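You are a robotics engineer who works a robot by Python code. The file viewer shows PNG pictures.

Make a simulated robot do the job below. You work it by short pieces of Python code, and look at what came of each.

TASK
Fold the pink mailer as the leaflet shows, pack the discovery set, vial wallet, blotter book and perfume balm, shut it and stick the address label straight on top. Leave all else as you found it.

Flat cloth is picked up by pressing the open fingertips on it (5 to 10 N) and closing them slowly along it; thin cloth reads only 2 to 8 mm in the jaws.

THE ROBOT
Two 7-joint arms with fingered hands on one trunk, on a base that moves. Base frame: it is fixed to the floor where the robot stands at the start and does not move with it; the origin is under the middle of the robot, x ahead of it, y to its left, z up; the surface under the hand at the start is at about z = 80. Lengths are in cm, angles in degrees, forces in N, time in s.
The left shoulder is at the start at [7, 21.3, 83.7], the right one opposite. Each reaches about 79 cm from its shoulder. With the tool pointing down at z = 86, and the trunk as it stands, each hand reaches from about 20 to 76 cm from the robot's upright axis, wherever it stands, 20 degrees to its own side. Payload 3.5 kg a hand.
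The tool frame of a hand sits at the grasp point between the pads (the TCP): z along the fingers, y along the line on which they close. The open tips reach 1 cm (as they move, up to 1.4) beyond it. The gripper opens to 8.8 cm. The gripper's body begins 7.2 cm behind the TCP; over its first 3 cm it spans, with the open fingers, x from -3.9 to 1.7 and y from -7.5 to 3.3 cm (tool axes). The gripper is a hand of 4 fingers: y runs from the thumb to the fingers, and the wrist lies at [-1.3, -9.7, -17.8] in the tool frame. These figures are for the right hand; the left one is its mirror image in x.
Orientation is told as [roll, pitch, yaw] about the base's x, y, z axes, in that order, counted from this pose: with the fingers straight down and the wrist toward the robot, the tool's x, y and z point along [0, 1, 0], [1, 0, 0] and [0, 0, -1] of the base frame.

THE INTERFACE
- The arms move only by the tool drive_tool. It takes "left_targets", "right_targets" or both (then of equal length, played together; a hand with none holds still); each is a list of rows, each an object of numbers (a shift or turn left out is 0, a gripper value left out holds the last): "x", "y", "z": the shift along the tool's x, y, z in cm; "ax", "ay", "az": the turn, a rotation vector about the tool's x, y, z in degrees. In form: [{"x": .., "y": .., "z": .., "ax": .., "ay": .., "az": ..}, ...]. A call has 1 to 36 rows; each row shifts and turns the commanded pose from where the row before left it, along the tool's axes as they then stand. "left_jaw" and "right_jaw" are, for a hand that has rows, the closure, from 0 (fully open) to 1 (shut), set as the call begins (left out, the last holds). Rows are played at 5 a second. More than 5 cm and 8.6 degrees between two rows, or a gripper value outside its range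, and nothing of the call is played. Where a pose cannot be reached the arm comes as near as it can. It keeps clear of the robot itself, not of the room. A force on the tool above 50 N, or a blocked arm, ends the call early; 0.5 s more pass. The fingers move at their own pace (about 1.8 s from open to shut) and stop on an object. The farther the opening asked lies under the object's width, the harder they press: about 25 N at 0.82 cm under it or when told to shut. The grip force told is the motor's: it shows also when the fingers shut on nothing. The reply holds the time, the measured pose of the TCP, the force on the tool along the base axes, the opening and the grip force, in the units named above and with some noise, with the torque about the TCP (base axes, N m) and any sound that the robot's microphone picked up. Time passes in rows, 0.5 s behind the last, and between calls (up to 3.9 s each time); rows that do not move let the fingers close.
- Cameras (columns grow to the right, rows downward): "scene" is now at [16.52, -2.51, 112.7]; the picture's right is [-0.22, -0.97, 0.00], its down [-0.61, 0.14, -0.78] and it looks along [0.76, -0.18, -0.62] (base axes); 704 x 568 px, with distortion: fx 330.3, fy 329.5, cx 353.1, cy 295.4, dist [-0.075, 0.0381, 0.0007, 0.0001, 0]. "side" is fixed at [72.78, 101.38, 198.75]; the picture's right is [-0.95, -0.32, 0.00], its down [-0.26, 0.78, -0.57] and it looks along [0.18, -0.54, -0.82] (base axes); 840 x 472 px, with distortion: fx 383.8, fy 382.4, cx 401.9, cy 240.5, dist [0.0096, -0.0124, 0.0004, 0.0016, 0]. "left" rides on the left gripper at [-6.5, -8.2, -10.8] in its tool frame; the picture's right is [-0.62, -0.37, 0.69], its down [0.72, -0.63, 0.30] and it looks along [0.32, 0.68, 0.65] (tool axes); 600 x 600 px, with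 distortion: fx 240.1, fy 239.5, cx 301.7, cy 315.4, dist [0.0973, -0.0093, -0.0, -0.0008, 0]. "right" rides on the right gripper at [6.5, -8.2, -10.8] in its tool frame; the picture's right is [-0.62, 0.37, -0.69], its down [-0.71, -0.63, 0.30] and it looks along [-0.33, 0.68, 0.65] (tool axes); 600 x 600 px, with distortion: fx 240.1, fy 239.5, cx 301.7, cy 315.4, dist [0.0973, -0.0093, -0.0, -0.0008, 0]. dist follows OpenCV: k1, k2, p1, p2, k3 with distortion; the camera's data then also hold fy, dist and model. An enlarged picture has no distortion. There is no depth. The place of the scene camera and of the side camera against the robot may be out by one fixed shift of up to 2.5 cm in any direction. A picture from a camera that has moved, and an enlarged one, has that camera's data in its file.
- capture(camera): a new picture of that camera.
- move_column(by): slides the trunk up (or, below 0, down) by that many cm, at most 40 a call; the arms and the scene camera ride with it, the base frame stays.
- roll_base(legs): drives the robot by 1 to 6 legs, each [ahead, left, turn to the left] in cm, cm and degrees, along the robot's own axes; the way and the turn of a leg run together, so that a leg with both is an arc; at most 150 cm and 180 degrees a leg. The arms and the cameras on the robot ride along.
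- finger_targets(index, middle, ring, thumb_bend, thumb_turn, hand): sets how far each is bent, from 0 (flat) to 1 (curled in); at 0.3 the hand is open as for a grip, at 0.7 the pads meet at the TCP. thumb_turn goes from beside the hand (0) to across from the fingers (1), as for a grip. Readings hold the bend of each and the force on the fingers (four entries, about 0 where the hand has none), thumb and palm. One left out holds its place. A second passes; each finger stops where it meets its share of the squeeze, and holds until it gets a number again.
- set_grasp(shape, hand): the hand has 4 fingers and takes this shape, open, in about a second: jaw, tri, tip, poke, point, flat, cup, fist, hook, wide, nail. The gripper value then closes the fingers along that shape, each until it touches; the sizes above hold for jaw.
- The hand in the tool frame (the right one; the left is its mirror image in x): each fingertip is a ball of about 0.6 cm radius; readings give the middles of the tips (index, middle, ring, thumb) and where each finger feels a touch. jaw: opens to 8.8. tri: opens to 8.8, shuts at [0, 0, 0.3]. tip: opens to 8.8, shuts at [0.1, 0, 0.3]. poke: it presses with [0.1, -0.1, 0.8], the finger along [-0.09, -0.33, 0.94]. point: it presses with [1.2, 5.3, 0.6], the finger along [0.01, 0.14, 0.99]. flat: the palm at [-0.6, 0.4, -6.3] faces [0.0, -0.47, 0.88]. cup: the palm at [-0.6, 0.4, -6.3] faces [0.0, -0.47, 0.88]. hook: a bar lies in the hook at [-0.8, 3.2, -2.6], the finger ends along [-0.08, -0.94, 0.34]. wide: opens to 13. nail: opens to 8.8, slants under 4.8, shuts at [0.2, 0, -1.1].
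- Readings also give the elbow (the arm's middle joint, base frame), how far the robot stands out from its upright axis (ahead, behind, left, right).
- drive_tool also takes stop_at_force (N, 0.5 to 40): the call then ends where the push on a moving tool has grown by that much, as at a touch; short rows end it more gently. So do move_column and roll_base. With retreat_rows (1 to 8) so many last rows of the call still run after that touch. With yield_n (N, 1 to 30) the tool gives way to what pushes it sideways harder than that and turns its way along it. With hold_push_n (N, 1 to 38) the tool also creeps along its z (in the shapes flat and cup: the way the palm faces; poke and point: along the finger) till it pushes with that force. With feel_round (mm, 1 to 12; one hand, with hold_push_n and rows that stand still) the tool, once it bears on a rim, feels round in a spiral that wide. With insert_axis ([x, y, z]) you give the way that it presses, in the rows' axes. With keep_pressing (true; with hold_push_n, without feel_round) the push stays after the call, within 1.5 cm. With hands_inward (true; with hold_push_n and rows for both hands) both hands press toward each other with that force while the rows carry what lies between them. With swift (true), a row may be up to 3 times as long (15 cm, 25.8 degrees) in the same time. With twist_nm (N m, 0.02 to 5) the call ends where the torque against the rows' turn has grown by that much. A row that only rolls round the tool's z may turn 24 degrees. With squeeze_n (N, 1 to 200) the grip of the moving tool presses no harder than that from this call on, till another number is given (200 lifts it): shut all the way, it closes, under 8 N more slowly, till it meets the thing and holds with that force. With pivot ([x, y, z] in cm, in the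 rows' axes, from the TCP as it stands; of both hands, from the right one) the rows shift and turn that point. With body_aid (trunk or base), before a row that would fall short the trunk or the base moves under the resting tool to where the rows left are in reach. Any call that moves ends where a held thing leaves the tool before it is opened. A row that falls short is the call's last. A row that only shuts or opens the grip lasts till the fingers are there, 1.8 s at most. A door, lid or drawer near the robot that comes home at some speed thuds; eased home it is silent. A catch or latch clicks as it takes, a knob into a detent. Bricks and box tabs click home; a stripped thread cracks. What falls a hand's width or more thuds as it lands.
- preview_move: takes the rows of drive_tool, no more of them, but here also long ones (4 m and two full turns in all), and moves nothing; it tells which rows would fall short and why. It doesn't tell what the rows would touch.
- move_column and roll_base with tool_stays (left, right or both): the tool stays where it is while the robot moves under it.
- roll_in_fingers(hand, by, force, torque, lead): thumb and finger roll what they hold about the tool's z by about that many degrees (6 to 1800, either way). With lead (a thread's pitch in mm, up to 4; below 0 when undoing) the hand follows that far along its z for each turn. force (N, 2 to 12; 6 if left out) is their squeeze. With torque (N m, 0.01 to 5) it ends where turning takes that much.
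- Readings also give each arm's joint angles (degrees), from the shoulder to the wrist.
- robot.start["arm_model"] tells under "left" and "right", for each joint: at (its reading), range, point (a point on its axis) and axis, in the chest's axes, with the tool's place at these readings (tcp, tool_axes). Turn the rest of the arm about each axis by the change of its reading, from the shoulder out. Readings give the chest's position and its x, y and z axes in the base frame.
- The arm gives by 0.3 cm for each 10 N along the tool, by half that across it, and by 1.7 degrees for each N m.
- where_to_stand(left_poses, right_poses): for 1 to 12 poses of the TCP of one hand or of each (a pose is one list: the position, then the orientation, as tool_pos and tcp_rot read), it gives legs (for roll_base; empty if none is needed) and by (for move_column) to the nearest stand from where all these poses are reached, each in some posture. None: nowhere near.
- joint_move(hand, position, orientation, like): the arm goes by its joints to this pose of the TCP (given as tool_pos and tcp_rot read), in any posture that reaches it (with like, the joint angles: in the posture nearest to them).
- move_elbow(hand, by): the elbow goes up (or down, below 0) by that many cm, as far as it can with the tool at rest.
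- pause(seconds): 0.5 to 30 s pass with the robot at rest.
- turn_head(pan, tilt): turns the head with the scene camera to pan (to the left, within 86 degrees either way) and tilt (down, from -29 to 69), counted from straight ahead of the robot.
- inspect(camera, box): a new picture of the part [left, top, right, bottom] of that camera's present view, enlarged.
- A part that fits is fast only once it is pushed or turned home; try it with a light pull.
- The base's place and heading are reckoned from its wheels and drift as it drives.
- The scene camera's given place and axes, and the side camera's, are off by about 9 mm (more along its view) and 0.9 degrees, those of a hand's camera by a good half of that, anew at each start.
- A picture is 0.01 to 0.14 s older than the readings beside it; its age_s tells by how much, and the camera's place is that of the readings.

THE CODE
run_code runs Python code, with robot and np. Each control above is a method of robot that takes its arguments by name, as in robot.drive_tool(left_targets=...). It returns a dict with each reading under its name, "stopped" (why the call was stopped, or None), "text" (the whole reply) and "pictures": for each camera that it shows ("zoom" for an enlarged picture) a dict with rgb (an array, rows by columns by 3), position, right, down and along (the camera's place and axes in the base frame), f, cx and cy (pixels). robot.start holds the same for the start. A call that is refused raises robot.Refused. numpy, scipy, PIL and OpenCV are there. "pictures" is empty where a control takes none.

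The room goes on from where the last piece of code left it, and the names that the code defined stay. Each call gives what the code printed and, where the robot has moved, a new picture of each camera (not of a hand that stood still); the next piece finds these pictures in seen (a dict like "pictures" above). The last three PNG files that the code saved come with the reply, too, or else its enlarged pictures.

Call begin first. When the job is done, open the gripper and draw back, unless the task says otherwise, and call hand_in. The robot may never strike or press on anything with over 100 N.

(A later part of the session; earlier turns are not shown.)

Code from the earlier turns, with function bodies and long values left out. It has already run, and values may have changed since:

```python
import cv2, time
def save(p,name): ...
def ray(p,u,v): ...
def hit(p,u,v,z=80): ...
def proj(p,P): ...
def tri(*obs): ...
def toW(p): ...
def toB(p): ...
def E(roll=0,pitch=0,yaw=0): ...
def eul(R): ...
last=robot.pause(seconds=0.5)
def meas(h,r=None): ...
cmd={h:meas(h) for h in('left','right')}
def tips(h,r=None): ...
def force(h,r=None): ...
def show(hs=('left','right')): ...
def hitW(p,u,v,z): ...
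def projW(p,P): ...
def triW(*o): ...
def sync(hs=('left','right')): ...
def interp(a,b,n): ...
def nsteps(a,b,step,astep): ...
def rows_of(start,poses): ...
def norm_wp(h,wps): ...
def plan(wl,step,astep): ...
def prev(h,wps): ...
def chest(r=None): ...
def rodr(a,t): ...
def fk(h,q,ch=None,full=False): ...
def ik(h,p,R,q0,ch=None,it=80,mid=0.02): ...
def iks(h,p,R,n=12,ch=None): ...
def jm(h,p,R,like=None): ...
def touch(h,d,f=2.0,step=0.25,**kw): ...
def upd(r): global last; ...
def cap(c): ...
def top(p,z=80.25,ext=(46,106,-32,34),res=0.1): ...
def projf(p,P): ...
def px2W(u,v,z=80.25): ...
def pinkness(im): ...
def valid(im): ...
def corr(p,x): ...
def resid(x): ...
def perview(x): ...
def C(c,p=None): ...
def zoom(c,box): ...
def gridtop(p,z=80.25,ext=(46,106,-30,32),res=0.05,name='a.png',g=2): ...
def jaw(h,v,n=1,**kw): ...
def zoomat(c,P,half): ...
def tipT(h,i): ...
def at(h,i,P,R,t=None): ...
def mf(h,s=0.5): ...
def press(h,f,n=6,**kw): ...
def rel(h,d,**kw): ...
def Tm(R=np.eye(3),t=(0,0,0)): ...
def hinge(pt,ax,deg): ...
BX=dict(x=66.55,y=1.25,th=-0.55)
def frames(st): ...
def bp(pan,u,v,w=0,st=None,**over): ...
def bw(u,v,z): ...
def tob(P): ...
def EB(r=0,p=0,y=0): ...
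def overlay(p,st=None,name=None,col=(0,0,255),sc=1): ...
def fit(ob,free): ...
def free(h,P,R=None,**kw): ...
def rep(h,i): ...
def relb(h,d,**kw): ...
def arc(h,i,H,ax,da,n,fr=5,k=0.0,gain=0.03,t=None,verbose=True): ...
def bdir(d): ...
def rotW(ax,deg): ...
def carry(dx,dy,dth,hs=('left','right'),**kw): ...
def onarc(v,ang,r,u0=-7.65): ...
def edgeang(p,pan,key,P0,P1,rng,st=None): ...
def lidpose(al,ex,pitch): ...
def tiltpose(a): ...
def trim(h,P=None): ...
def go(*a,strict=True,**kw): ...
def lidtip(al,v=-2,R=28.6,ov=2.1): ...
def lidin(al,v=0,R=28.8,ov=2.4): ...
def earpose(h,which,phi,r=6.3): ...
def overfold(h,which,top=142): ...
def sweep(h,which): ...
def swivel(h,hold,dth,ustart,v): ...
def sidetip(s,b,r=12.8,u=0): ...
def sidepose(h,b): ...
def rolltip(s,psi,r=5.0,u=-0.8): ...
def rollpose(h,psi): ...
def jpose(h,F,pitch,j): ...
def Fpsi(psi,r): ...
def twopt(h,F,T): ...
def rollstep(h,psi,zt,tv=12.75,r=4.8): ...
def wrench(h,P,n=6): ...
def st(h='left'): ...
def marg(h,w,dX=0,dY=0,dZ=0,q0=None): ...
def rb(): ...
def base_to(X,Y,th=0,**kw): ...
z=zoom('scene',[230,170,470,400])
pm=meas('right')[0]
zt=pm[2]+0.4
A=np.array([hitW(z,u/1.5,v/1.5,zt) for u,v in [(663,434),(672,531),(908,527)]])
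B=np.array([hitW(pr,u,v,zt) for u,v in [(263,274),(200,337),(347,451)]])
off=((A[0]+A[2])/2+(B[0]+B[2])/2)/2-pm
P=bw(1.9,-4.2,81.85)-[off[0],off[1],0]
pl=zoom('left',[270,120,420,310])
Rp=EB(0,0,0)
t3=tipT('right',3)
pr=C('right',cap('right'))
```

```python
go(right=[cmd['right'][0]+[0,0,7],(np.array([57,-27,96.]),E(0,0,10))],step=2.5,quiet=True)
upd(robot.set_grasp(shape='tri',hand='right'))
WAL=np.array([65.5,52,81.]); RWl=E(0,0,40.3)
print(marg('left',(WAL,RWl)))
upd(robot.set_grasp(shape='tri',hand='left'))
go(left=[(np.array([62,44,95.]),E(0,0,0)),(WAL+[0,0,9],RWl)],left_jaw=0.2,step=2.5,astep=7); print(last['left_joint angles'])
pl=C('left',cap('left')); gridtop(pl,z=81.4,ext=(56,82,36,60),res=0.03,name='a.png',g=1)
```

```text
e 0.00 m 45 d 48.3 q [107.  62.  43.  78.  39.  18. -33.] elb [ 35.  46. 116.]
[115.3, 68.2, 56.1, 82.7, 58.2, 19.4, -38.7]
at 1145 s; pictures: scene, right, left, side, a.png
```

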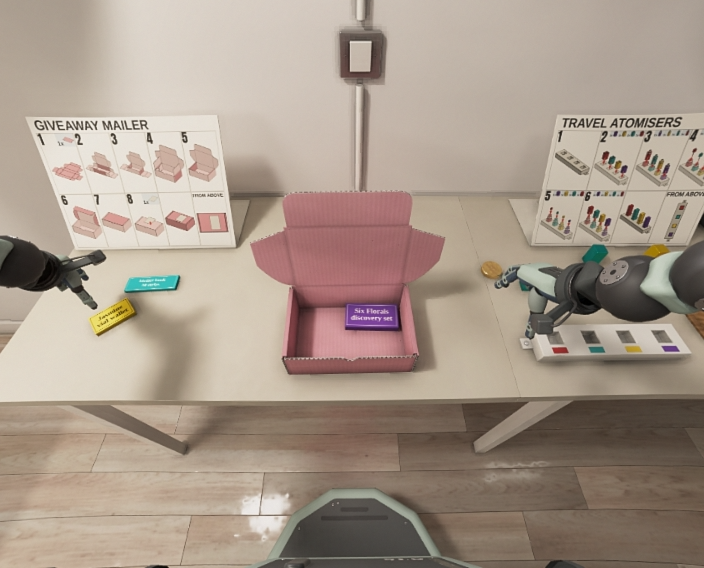

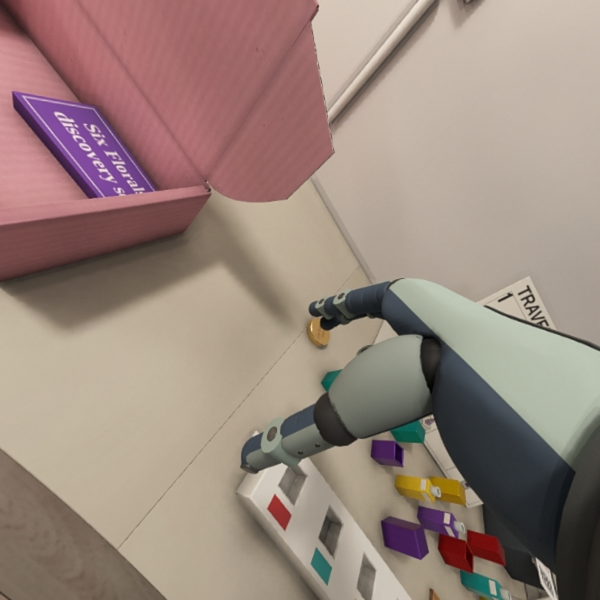

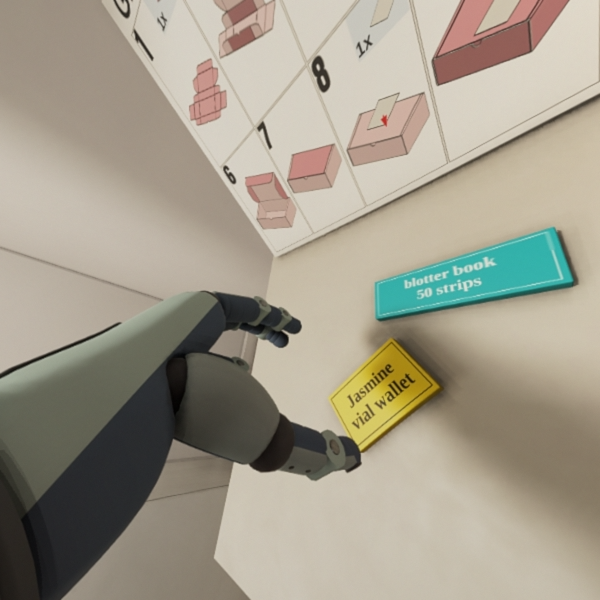

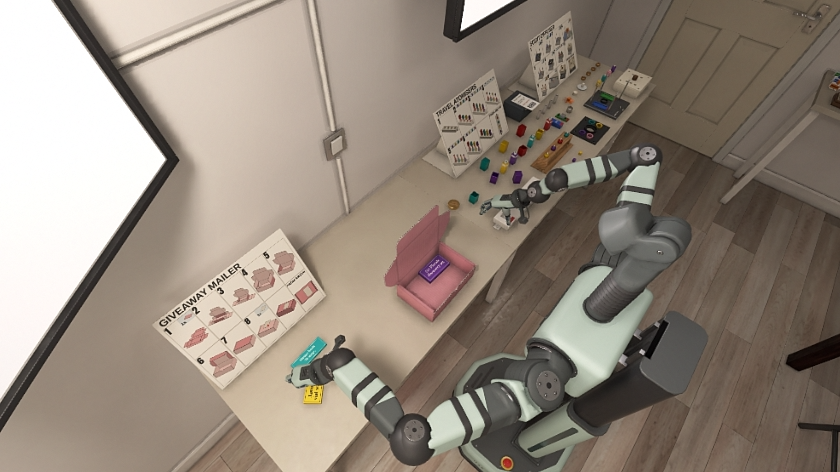

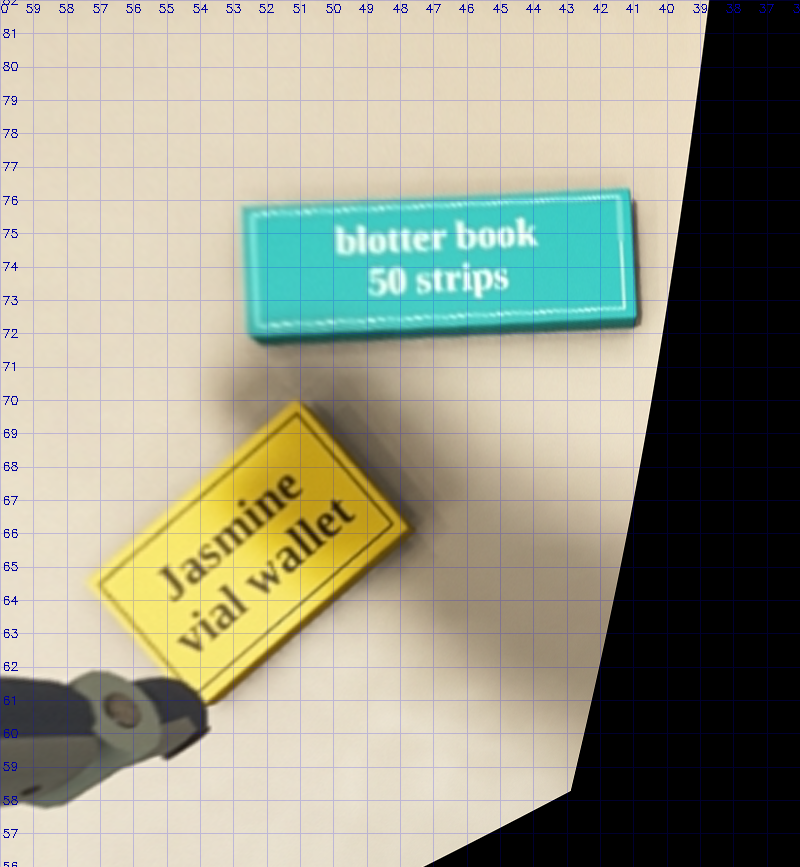

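```python
WAL=np.array([65.4,52.6,81.2]); RWl=E(0,0,41)
go(left=[(WAL+[0,0,2],RWl)],left_jaw=0.25,step=1.5); 
r=go(left=[(WAL+[0,0,-0.5],RWl)],step=0.25,stop_at_force=2.5); show(('left',)); print([t.round(2) for t in tips('left')])
zt=meas('left')[0][2]; go(left=[(np.r_[WAL[:2],zt+0.25],RWl)],step=0.3,hold=2); show(('left',))
jaw('left',1,n=7,squeeze_n=9); show(('left',)); print([t.round(2) for t in tips('left')]); zg=meas('left')[0][2]
rel('left',[0,0,2],step=0.4); rel('left',[0,0,9],step=1.2); show(('left',))
```

```text
left p [65.45 52.79 80.91] rpy [ 0.1 -0.2 40.7] F [ 0.3 -0.3  0.5] open 6.55 ff [0.0, 1.7, 0.1, 0.0, 0.1, 0.1]
[array([68.89, 54.84, 80.57]), array([67.93, 55.93, 80.6 ]), array([63.63, 54.01, 85.56]), array([62.48, 50.19, 80.61])]
left p [65.54 52.66 81.23] rpy [ 0.1 -0.1 40.7] F [ 1.1  0.2 -0.2] open 6.58 ff [0.1, 0.0, 0.0, 0.1, 0.0, 0.0]
left p [65.53 52.68 81.24] rpy [ 0.1 -0.1 40.7] F [-0.6  0.5 -0.5] open 4.77 ff [4.5, 4.0, 0.1, 0.0, 8.3, 0.0]
[array([68.12, 53.97, 80.92]), array([67.25, 55.14, 81.  ]), array([63.84, 53.93, 86.51]), array([63.17, 50.71, 80.86])]
left p [65.31 52.81 92.45] rpy [ 0.1 -0.1 40.7] F [ 0.2  1.2 -1. ] open 4.77 ff [4.3, 4.0, 0.1, 0.0, 8.4, 0.1]
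at 1156 s; pictures: scene, left, side
```

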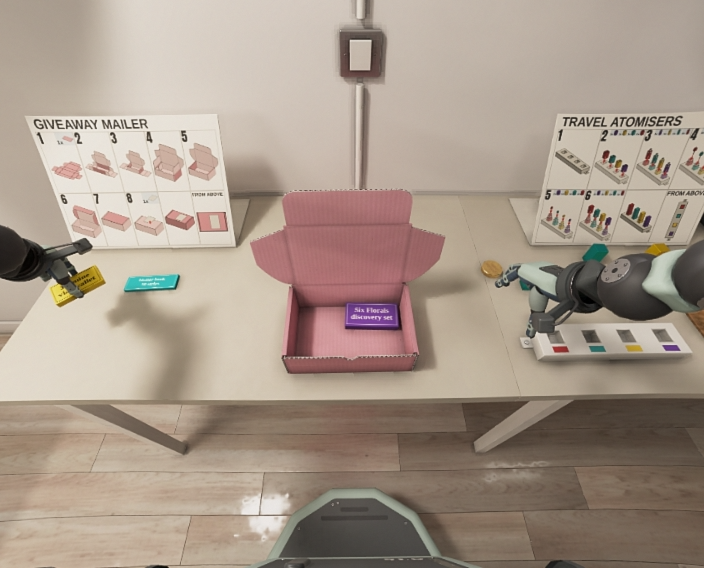

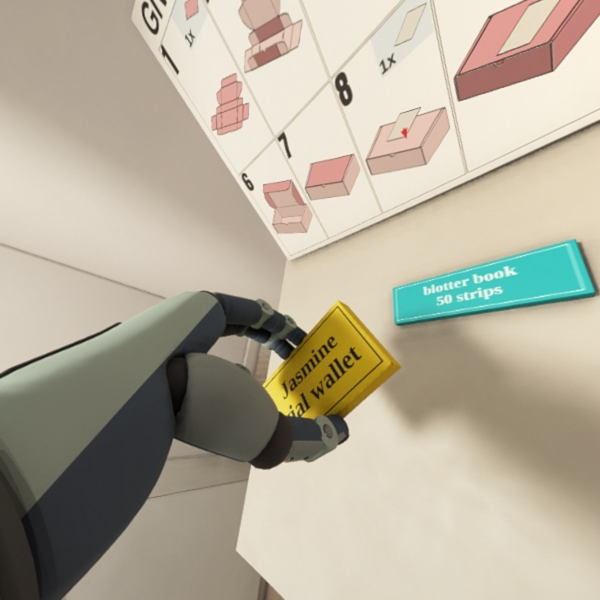

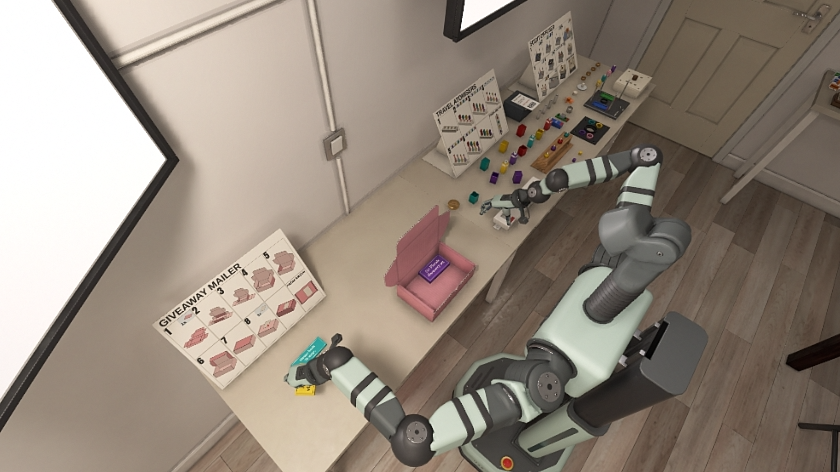

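```python
Rp=EB(0,0,0)
go(left=[(np.array([61,32,93.]),Rp),(bw(0.5,12,93),Rp),(bw(1.3,5.7,91),Rp)],step=2,astep=5)
go(left=[(bw(2.0,5.7,84.3),Rp)],step=1,stop_at_force=3); show(('left',))
pl=C('left',cap('left')); zt=meas('left')[0][2]+0.1
gridtop(pl,z=zt,ext=(55,70,-6,13),res=0.025,name='a.png',g=1)
gridtop(pl,z=82.2,ext=(55,70,-6,13),res=0.025,name='b.png',g=1)
pr=zoom('right',[0,0,240,240]); save(pr,'c.png')
```

```text
left p [61.91  6.19 84.12] rpy [ 0.2  0.  -0.2] F [ 0.  -0.5  0.1] open 4.65 ff [4.0, 4.0, 0.1, 0.0, 7.7, 0.1]
at 1166 s; pictures: scene, left, side, a.png, b.png, c.png
```

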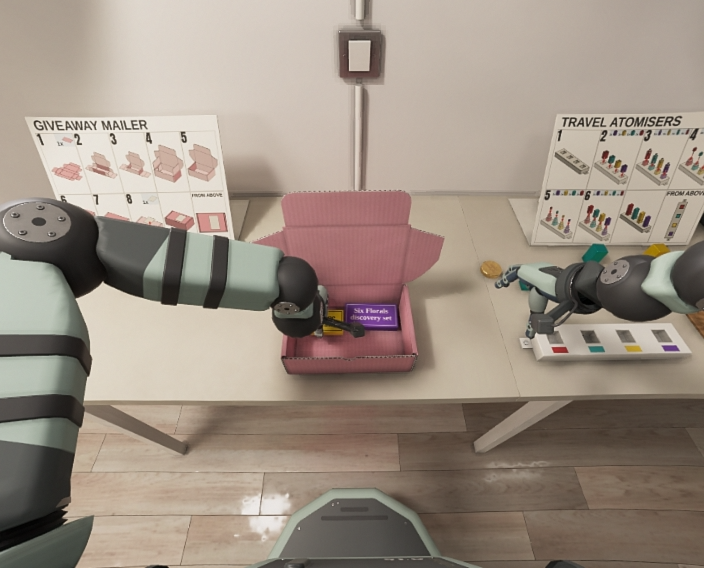

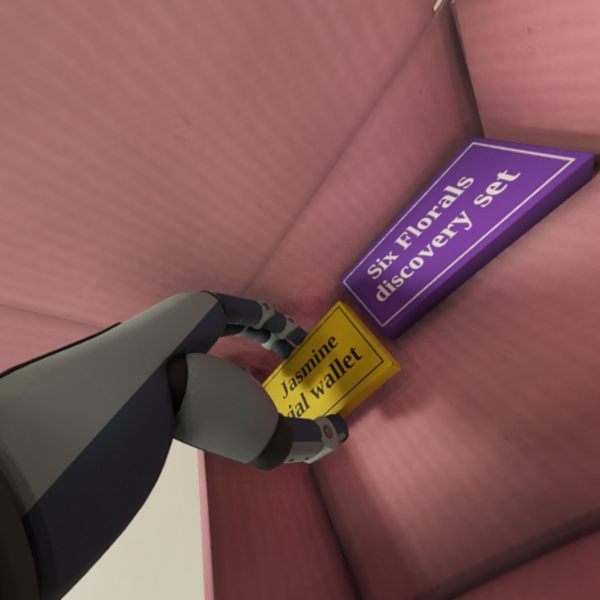

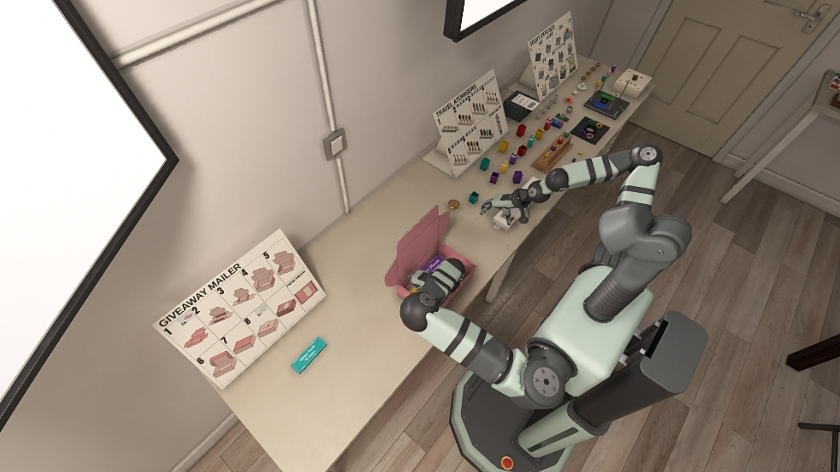

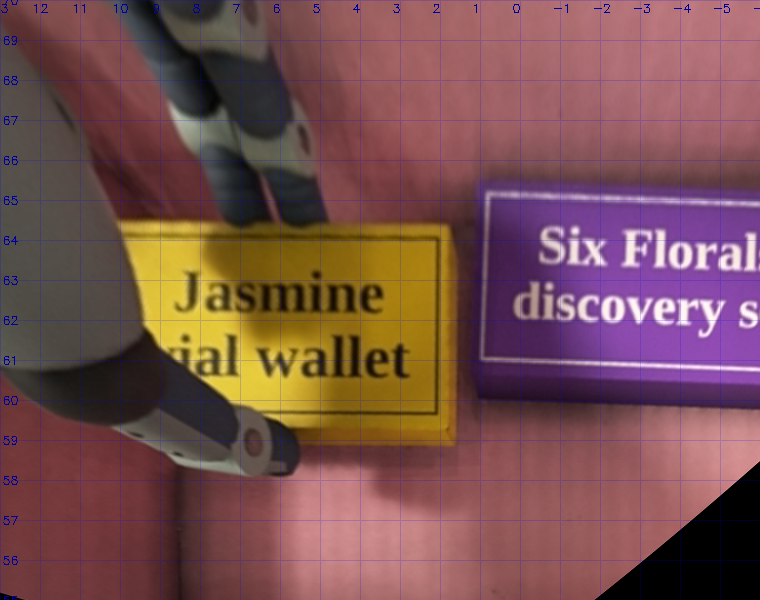

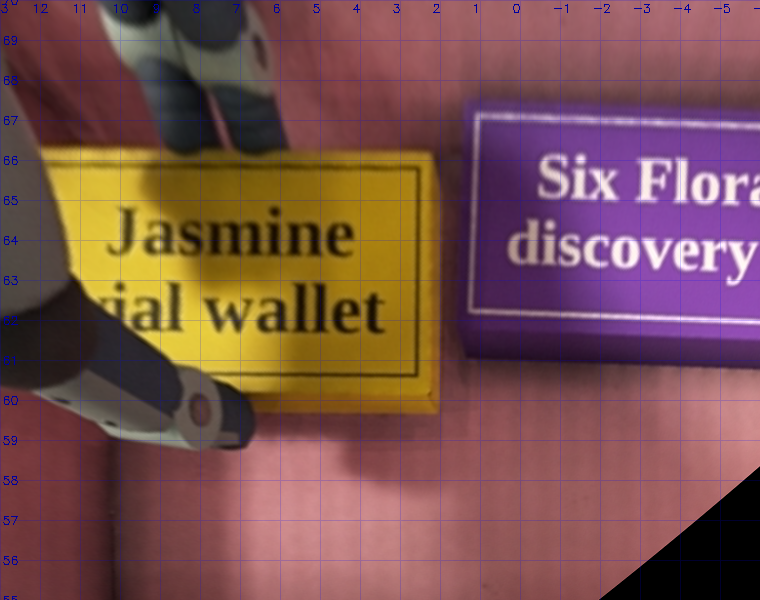

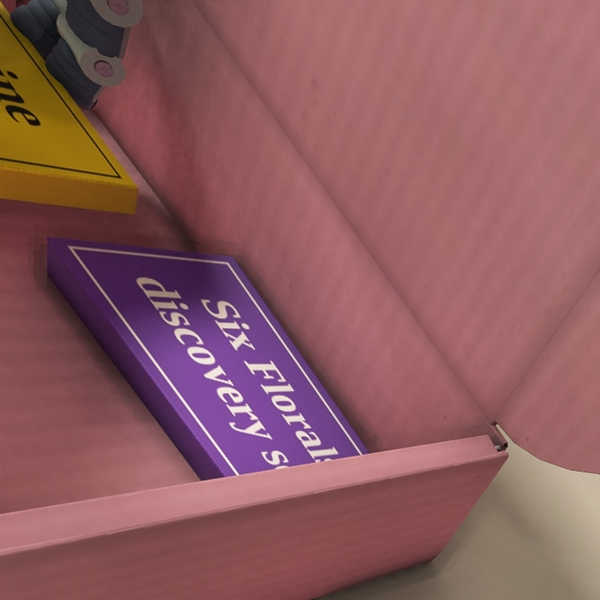

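```python
go(left=[(bw(2.3,5.85,82.0),Rp)],step=0.5,stop_at_force=2.5); touch('left',[0,0,-0.9],f=1.8,step=0.2); show(('left',))
jaw('left',0.33,n=4); sync('left'); pw=tob(meas('left')[0]); print(pw)
rel('left',[0,0,3.0],step=0.8,quiet=True)
go(left=[cmd['left'][0]+bdir([-3.5,0,0])+[0,0,0.5]],step=1.2,quiet=True)
upd(robot.finger_targets(index=0.95,middle=0.95,hand='left')); upd(robot.pause(seconds=0.6)); upd(robot.finger_targets(thumb_bend=0.62,hand='left')); print(last['left_fingertips'])
t3=tipT('left',3)
pl=C('left',cap('left')); gridtop(pl,z=81.5,ext=(55,70,-6,13),res=0.025,name='a.png',g=1)
```

```text
STOPPED: stopped in row 4 (left hand): the force on the tool changed by as much as was asked; the c
left p [62.19  6.47 81.62] rpy [ 0.2  0.  -0.2] F [-0.5  0.1  0.5] open 4.65 ff [3.8, 4.3, 0.0, 0.1, 8.0, 0.1]
[ 2.23  5.92 81.6 ]
[[-0.36, -0.96, -1.19], [0.86, -0.56, -1.62], [2.1, -0.58, -4.63], [-0.26, -1.71, 0.3]]
at 1175 s; pictures: scene, left, side, a.png
```

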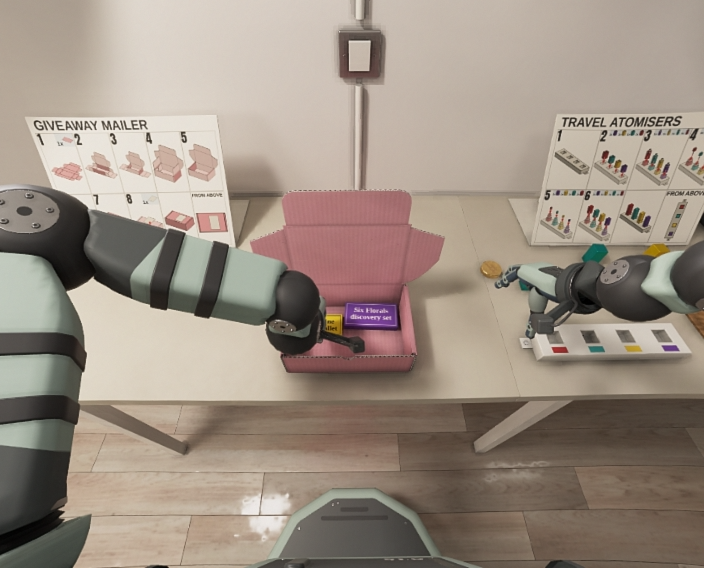

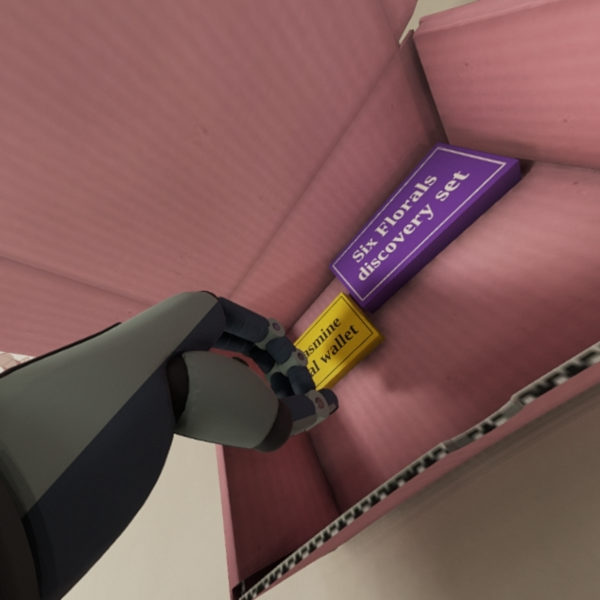

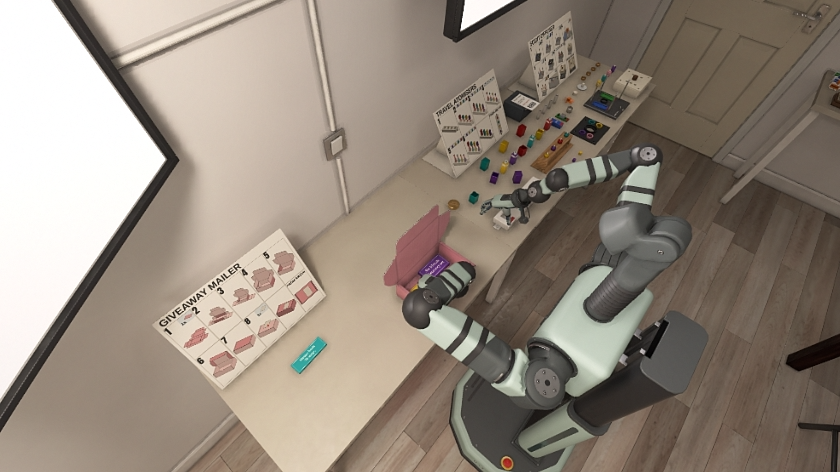

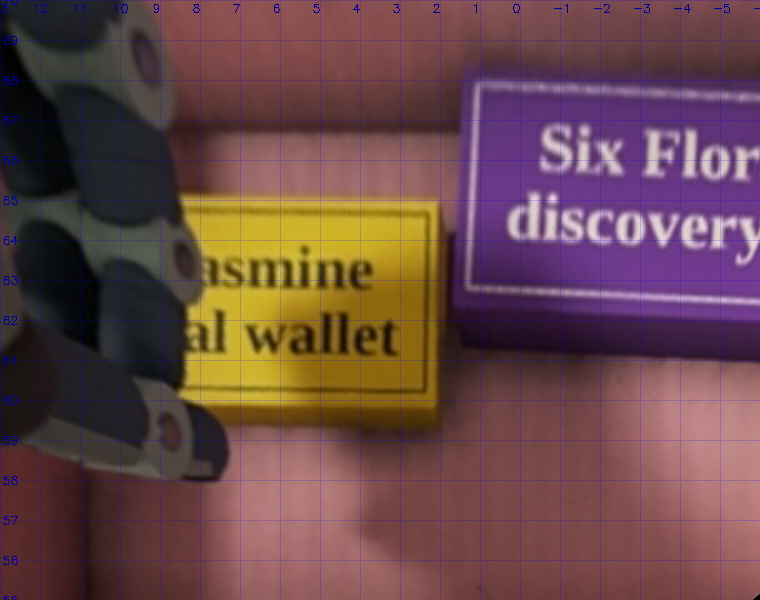

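```python
go(left=[at('left',3,bw(-1.6,5.6,83),Rp,t3),at('left',3,bw(-1.6,5.6,81.05),Rp,t3)],step=0.6,stop_at_force=2.5); rep('left',3)
go(left=[at('left',3,bw(1.6,5.6,81.05),Rp,t3)],step=0.3,stop_at_force=3); rep('left',3)
relb('left',[-1.2,0,0],step=0.6,quiet=True); rel('left',[0,0,5],step=1.2,quiet=True)
pl=C('left',cap('left')); gridtop(pl,z=81.5,ext=(55,70,-6,13),res=0.025,name='a.png',g=1)
go(left=[cmd['left'][0]+[-1,0,7],(np.array([60,28,93.]),Rp)],step=2.5,quiet=True)
upd(robot.set_grasp(shape='tri',hand='left'))
BK=np.array([74.7,47,81.]); RB=E(0,0,2.5)
go(left=[(np.array([66,42,91.]),RB),(BK+[0,0,6],RB)],left_jaw=0.35,step=2.5); print(last['left_joint angles'])
pl=C('left',cap('left')); gridtop(pl,z=80.85,ext=(66,82,38,56),res=0.025,name='b.png',g=1)
```

```text
STOPPED: stopped in row 8 (left hand): the force on the tool changed by as much as was asked; the c
F [ 0.2 -0.   1.9] tip [-1.45  5.48 81.02] ff [0.1, 0.0, 0.0, 0.0, 1.6, 0.0] | other F [ 0.3  0.5 -0.2]
F [-0.7 -0.2 -0.3] tip [ 1.44  5.43 81.03] ff [0.0, 0.0, 0.0, 0.0, 0.0, 0.1] | other F [-0.9 -0.1 -0.6]
[103.8, 52.7, 50.7, 57.9, 31.9, -12.4, -69.6]
at 1191 s; pictures: scene, left, side, a.png, b.png
```

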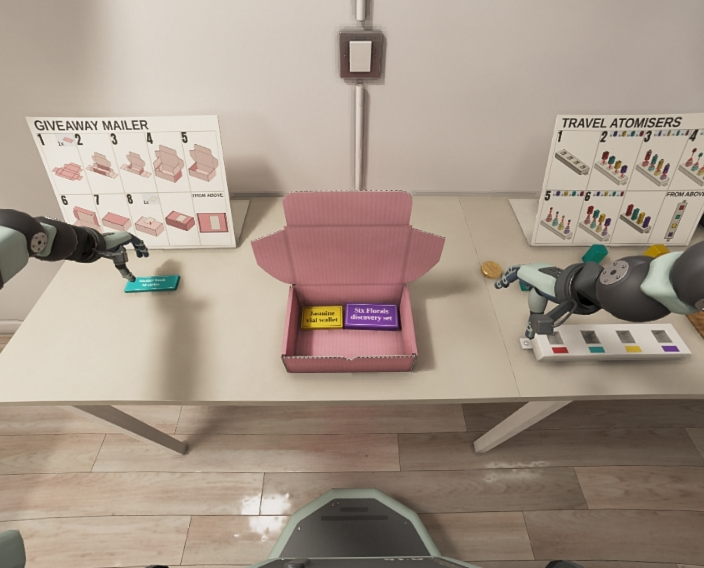

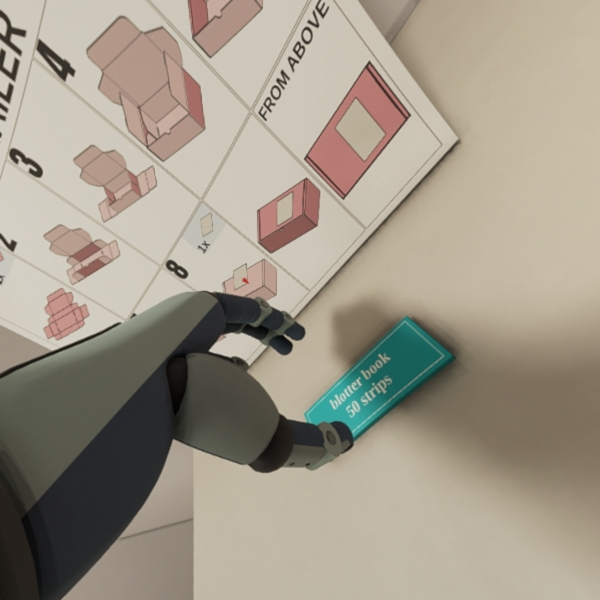

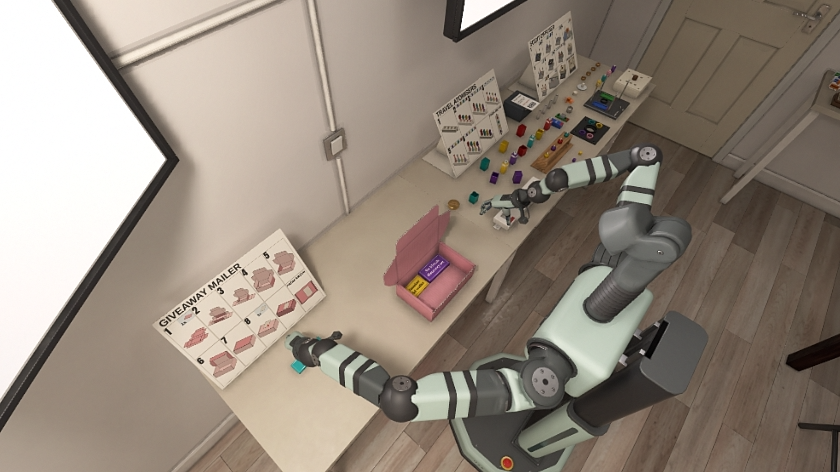

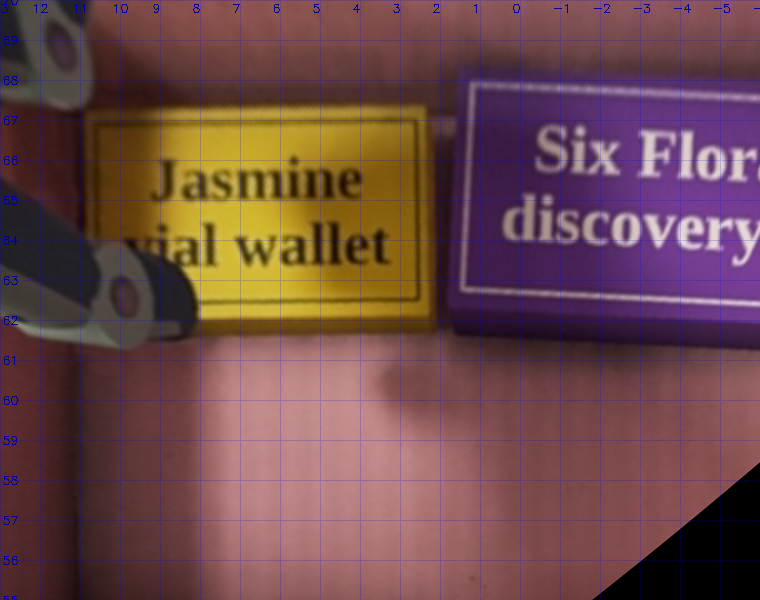

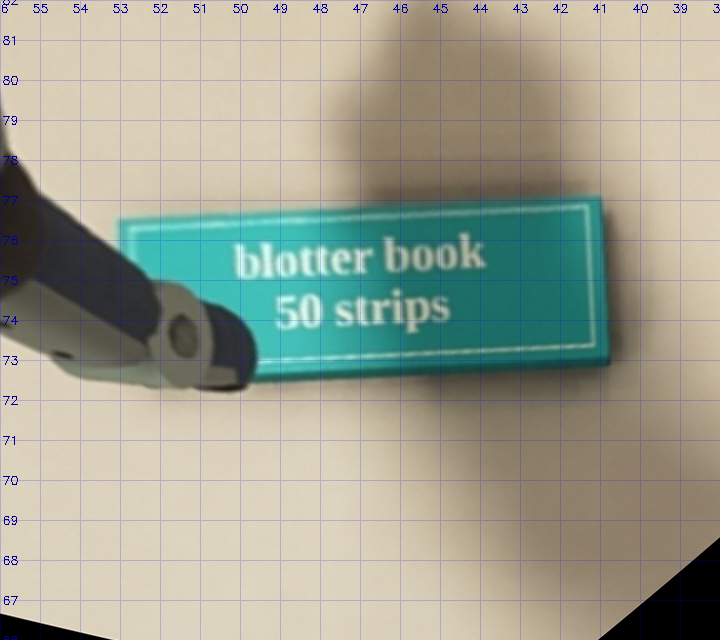

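```python
BK=np.array([74.8,46.95,81.]); RB=E(0,0,2.6)
go(left=[(BK+[0,0,1],RB)],left_jaw=0.38,step=1.2); print(last['left_fingertips'])
r=go(left=[(BK+[0,0,-0.5],RB)],step=0.2,stop_at_force=2.0); show(('left',)); print([t.round(2) for t in tips('left')])
sync('left')
jaw('left',1,n=7,squeeze_n=7,hold_push_n=1.5); show(('left',)); print([t.round(2) for t in tips('left')])
sync('left'); rel('left',[0,0,2],step=0.4); sync('left'); rel('left',[0,0,3],step=0.8); show(('left',))
```

```text
[[-0.69, 3.25, 0.3], [0.86, 3.28, 0.28], [2.15, -0.56, -4.67], [-0.04, -3.31, 0.28]]
STOPPED: stopped in row 7 (left hand): the force on the tool changed by as much as was asked; the c
left p [74.77 46.87 81.03] rpy [-0.3 -0.3  2.3] F [-0.4  0.3  1.2] open 5.45 ff [0.0, 0.6, 0.1, 0.1, 0.0, 0.0]
[array([78.05, 46.31, 80.75]), array([78.02, 47.86, 80.76]), array([74.1 , 49.02, 85.69]), array([71.37, 46.79, 80.7 ])]
left p [74.74 46.82 81.01] rpy [-0.4 -0.2  2.5] F [ 0.9 -0.1  2.3] open 3.58 ff [3.6, 3.4, 0.0, 0.0, 8.8, 0.1]
[array([76.99, 46.19, 80.73]), array([77.01, 47.63, 80.72]), array([74.28, 48.92, 86.55]), array([72.19, 46.58, 80.8 ])]
left p [74.59 46.99 85.9 ] rpy [-0.4 -0.4  2.4] F [ 0.5  0.  -0.8] open 3.51 ff [3.8, 3.0, 0.0, 0.0, 6.8, 0.1]
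at 1199 s; pictures: scene, left, side
```

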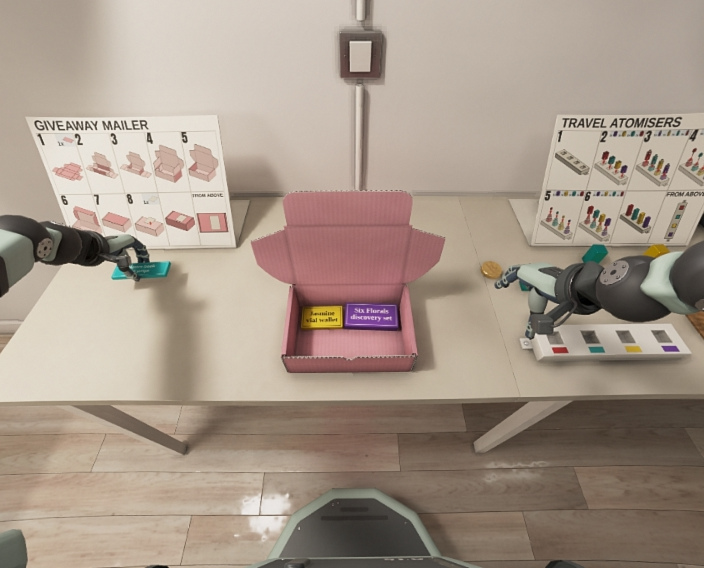

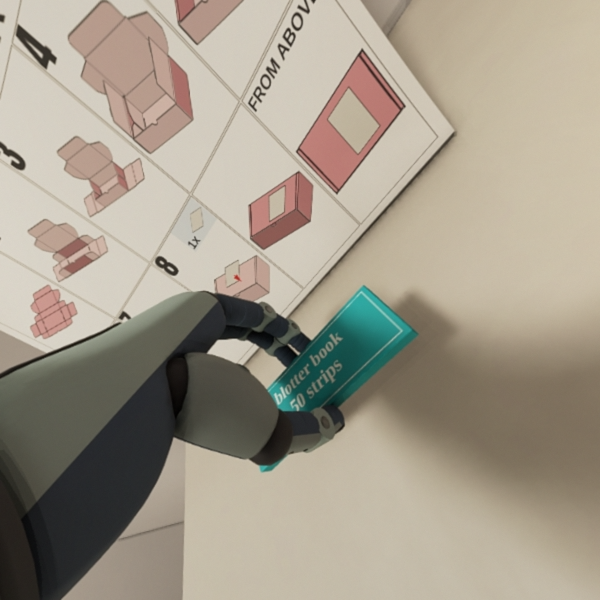

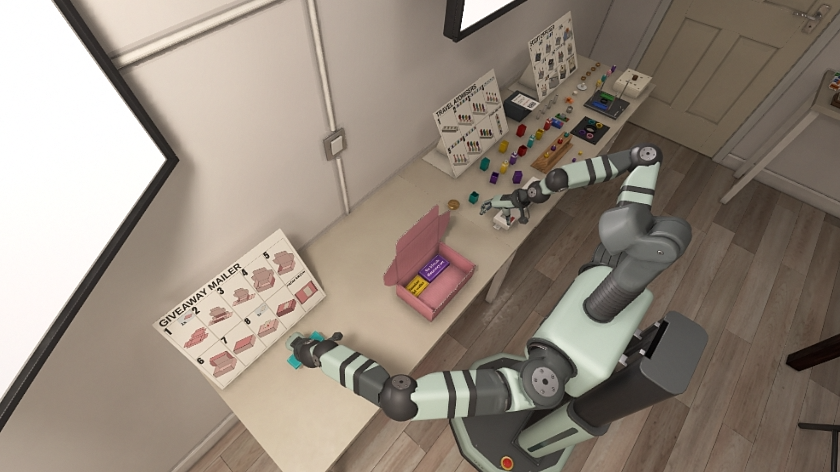

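```python
z=zoom('scene',[265,265,435,390]); overlay(z,name='a.png',sc=1.5); gridtop(z,z=81.6,ext=(50,70,-13,14),res=0.03,name='b.png',g=1)
zl=zoom('left',[290,50,460,200]); save(zl,'c.png')
go(left=[(np.array([70,42,92.]),RB),(np.array([59,27,93.]),EB(0,0,0))],step=2)
```

```text
at 1203 s; pictures: scene, left, side, a.png, b.png, c.png
```

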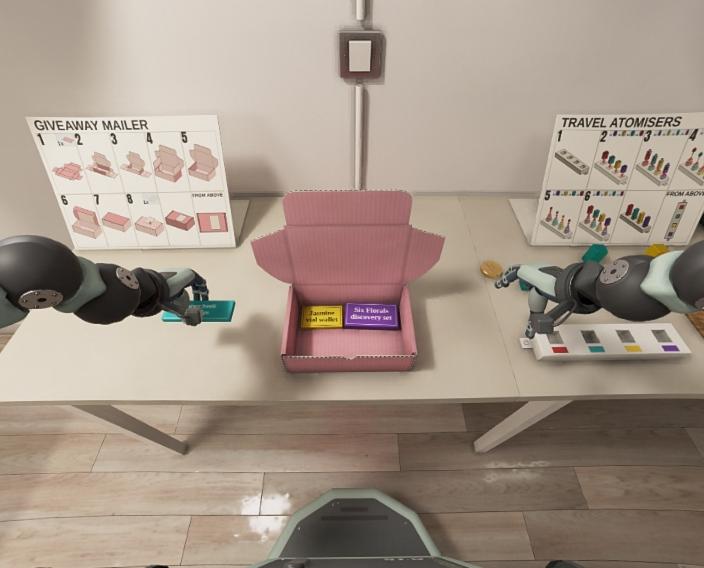

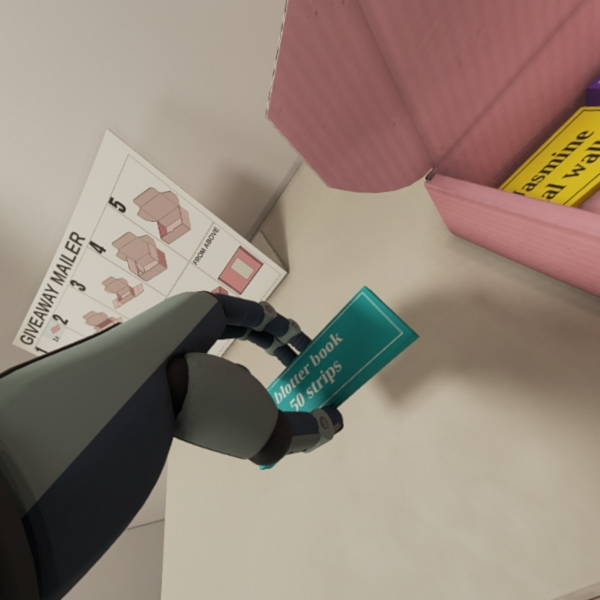

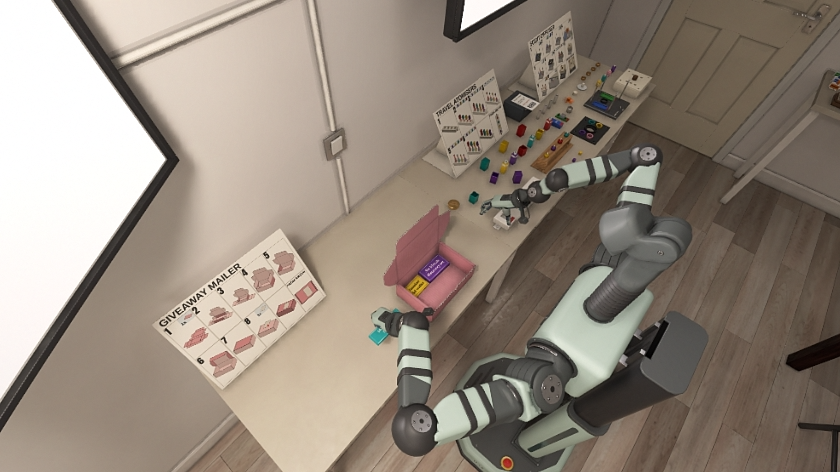

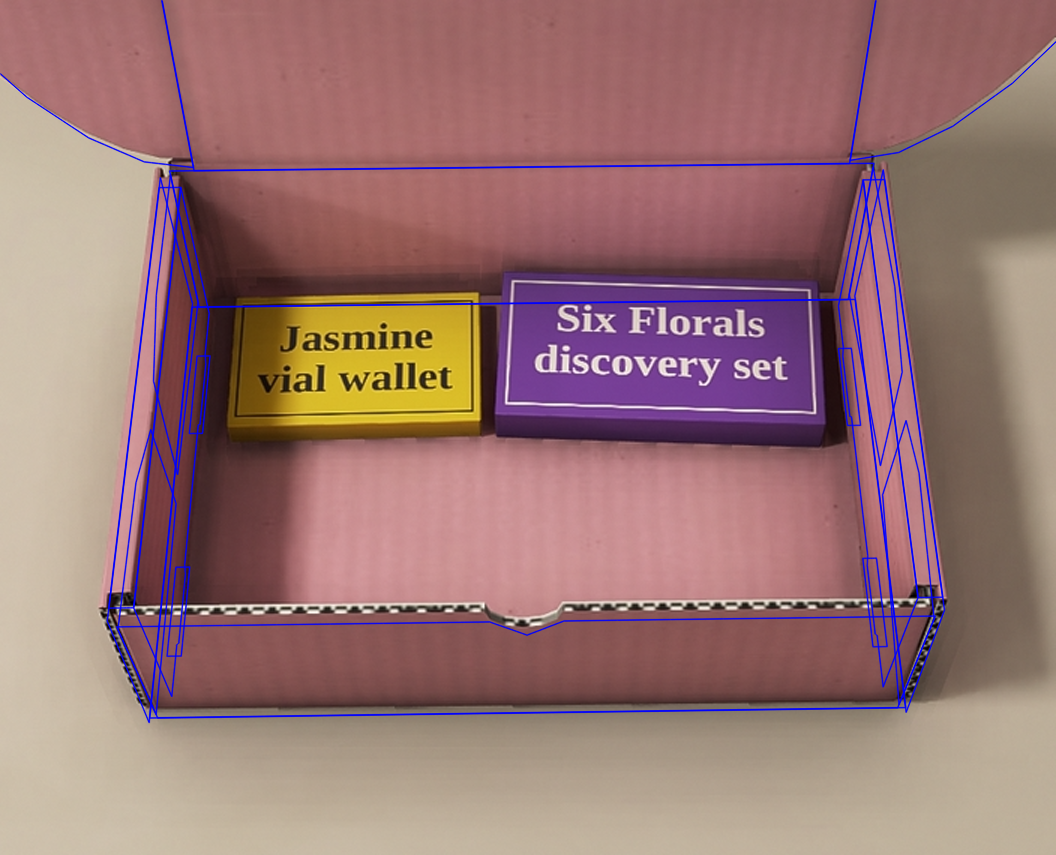

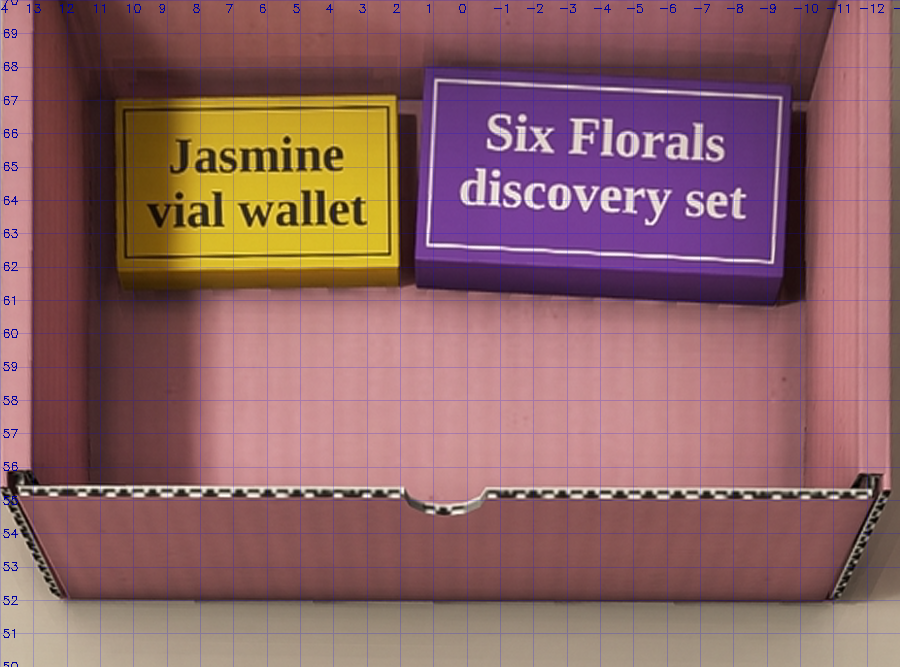

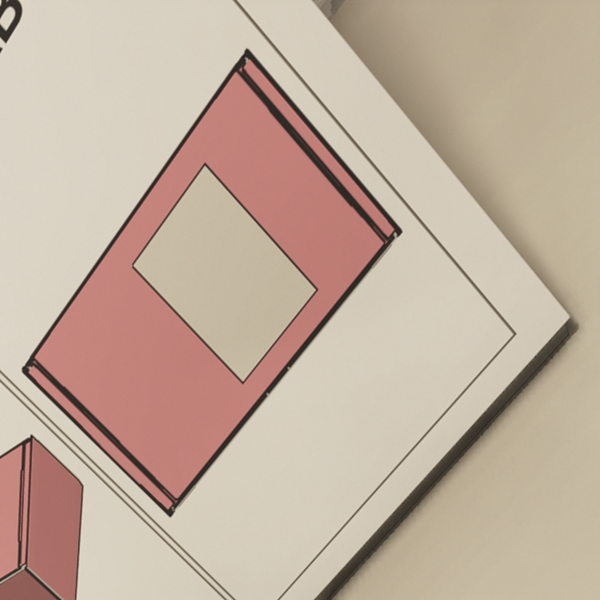

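```python
Hh=cv2.getPerspectiveTransform(np.float32([(248,51),(401,232),(171,515),(24,370)]),np.float32([(7.85,-11.9),(-7.85,-11.9),(-7.85,11.9),(7.85,11.9)]))
print('label in leaflet (u,v)',cv2.perspectiveTransform(np.float32([[(205,164),(317,290),(243,383),(132,266)]]),Hh).round(2))
fit([(z,'base',-7.75,11.75,(150/1.5,711/1.5)),(z,'base',-7.75,-11.75,(908/1.5,703/1.5)),(z,'front',-14.95,11.55,(113/1.5,610/1.5)),(z,'front',-14.95,-11.55,(936/1.5,602/1.5)),(z,'back',15,11.55,(168/1.5,160/1.5)),(z,'back',15,-11.55,(875/1.5,155/1.5))],['x','y','th','front','back'])
Rp=EB(0,0,0)
print(marg('left',(bw(-2,3.2,92),Rp)))
go(left=[(bw(-1,10,92.5),Rp),(bw(-1.5,3.2,91),Rp)],step=1.8)
go(left=[(bw(-1.9,3.2,82.2),Rp)],step=0.9,stop_at_force=2.5); show(('left',))
pl=C('left',cap('left')); gridtop(pl,z=meas('left')[0][2]-0.25,ext=(51,68,-8,13),res=0.03,name='a.png',g=1)
```

```text
label in leaflet (u,v) [[[ 5.85 -5.76]
  [-5.76 -5.76]
  [-5.77  1.81]
  [ 5.84  1.84]]]
{'x': 60.21, 'y': 0.53, 'th': -0.13, 'front': 89.4, 'back': 85.2} res [ 0.04  0.02 -0.16  0.    0.15  0.03 -0.09  0.    0.11  0.03 -0.05 -0.01]
e 0.00 m 24 d 33.6 q [128.   7.  54. 120.  57.  16.  18.] elb [ 43.  22. 130.]
left p [58.37  3.63 82.03] rpy [-0.  -0.1  0. ] F [-0.8  0.5  0.5] open 3.58 ff [3.0, 3.2, 0.0, 0.0, 6.3, 0.1]
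at 1211 s; pictures: scene, left, side, a.png
```

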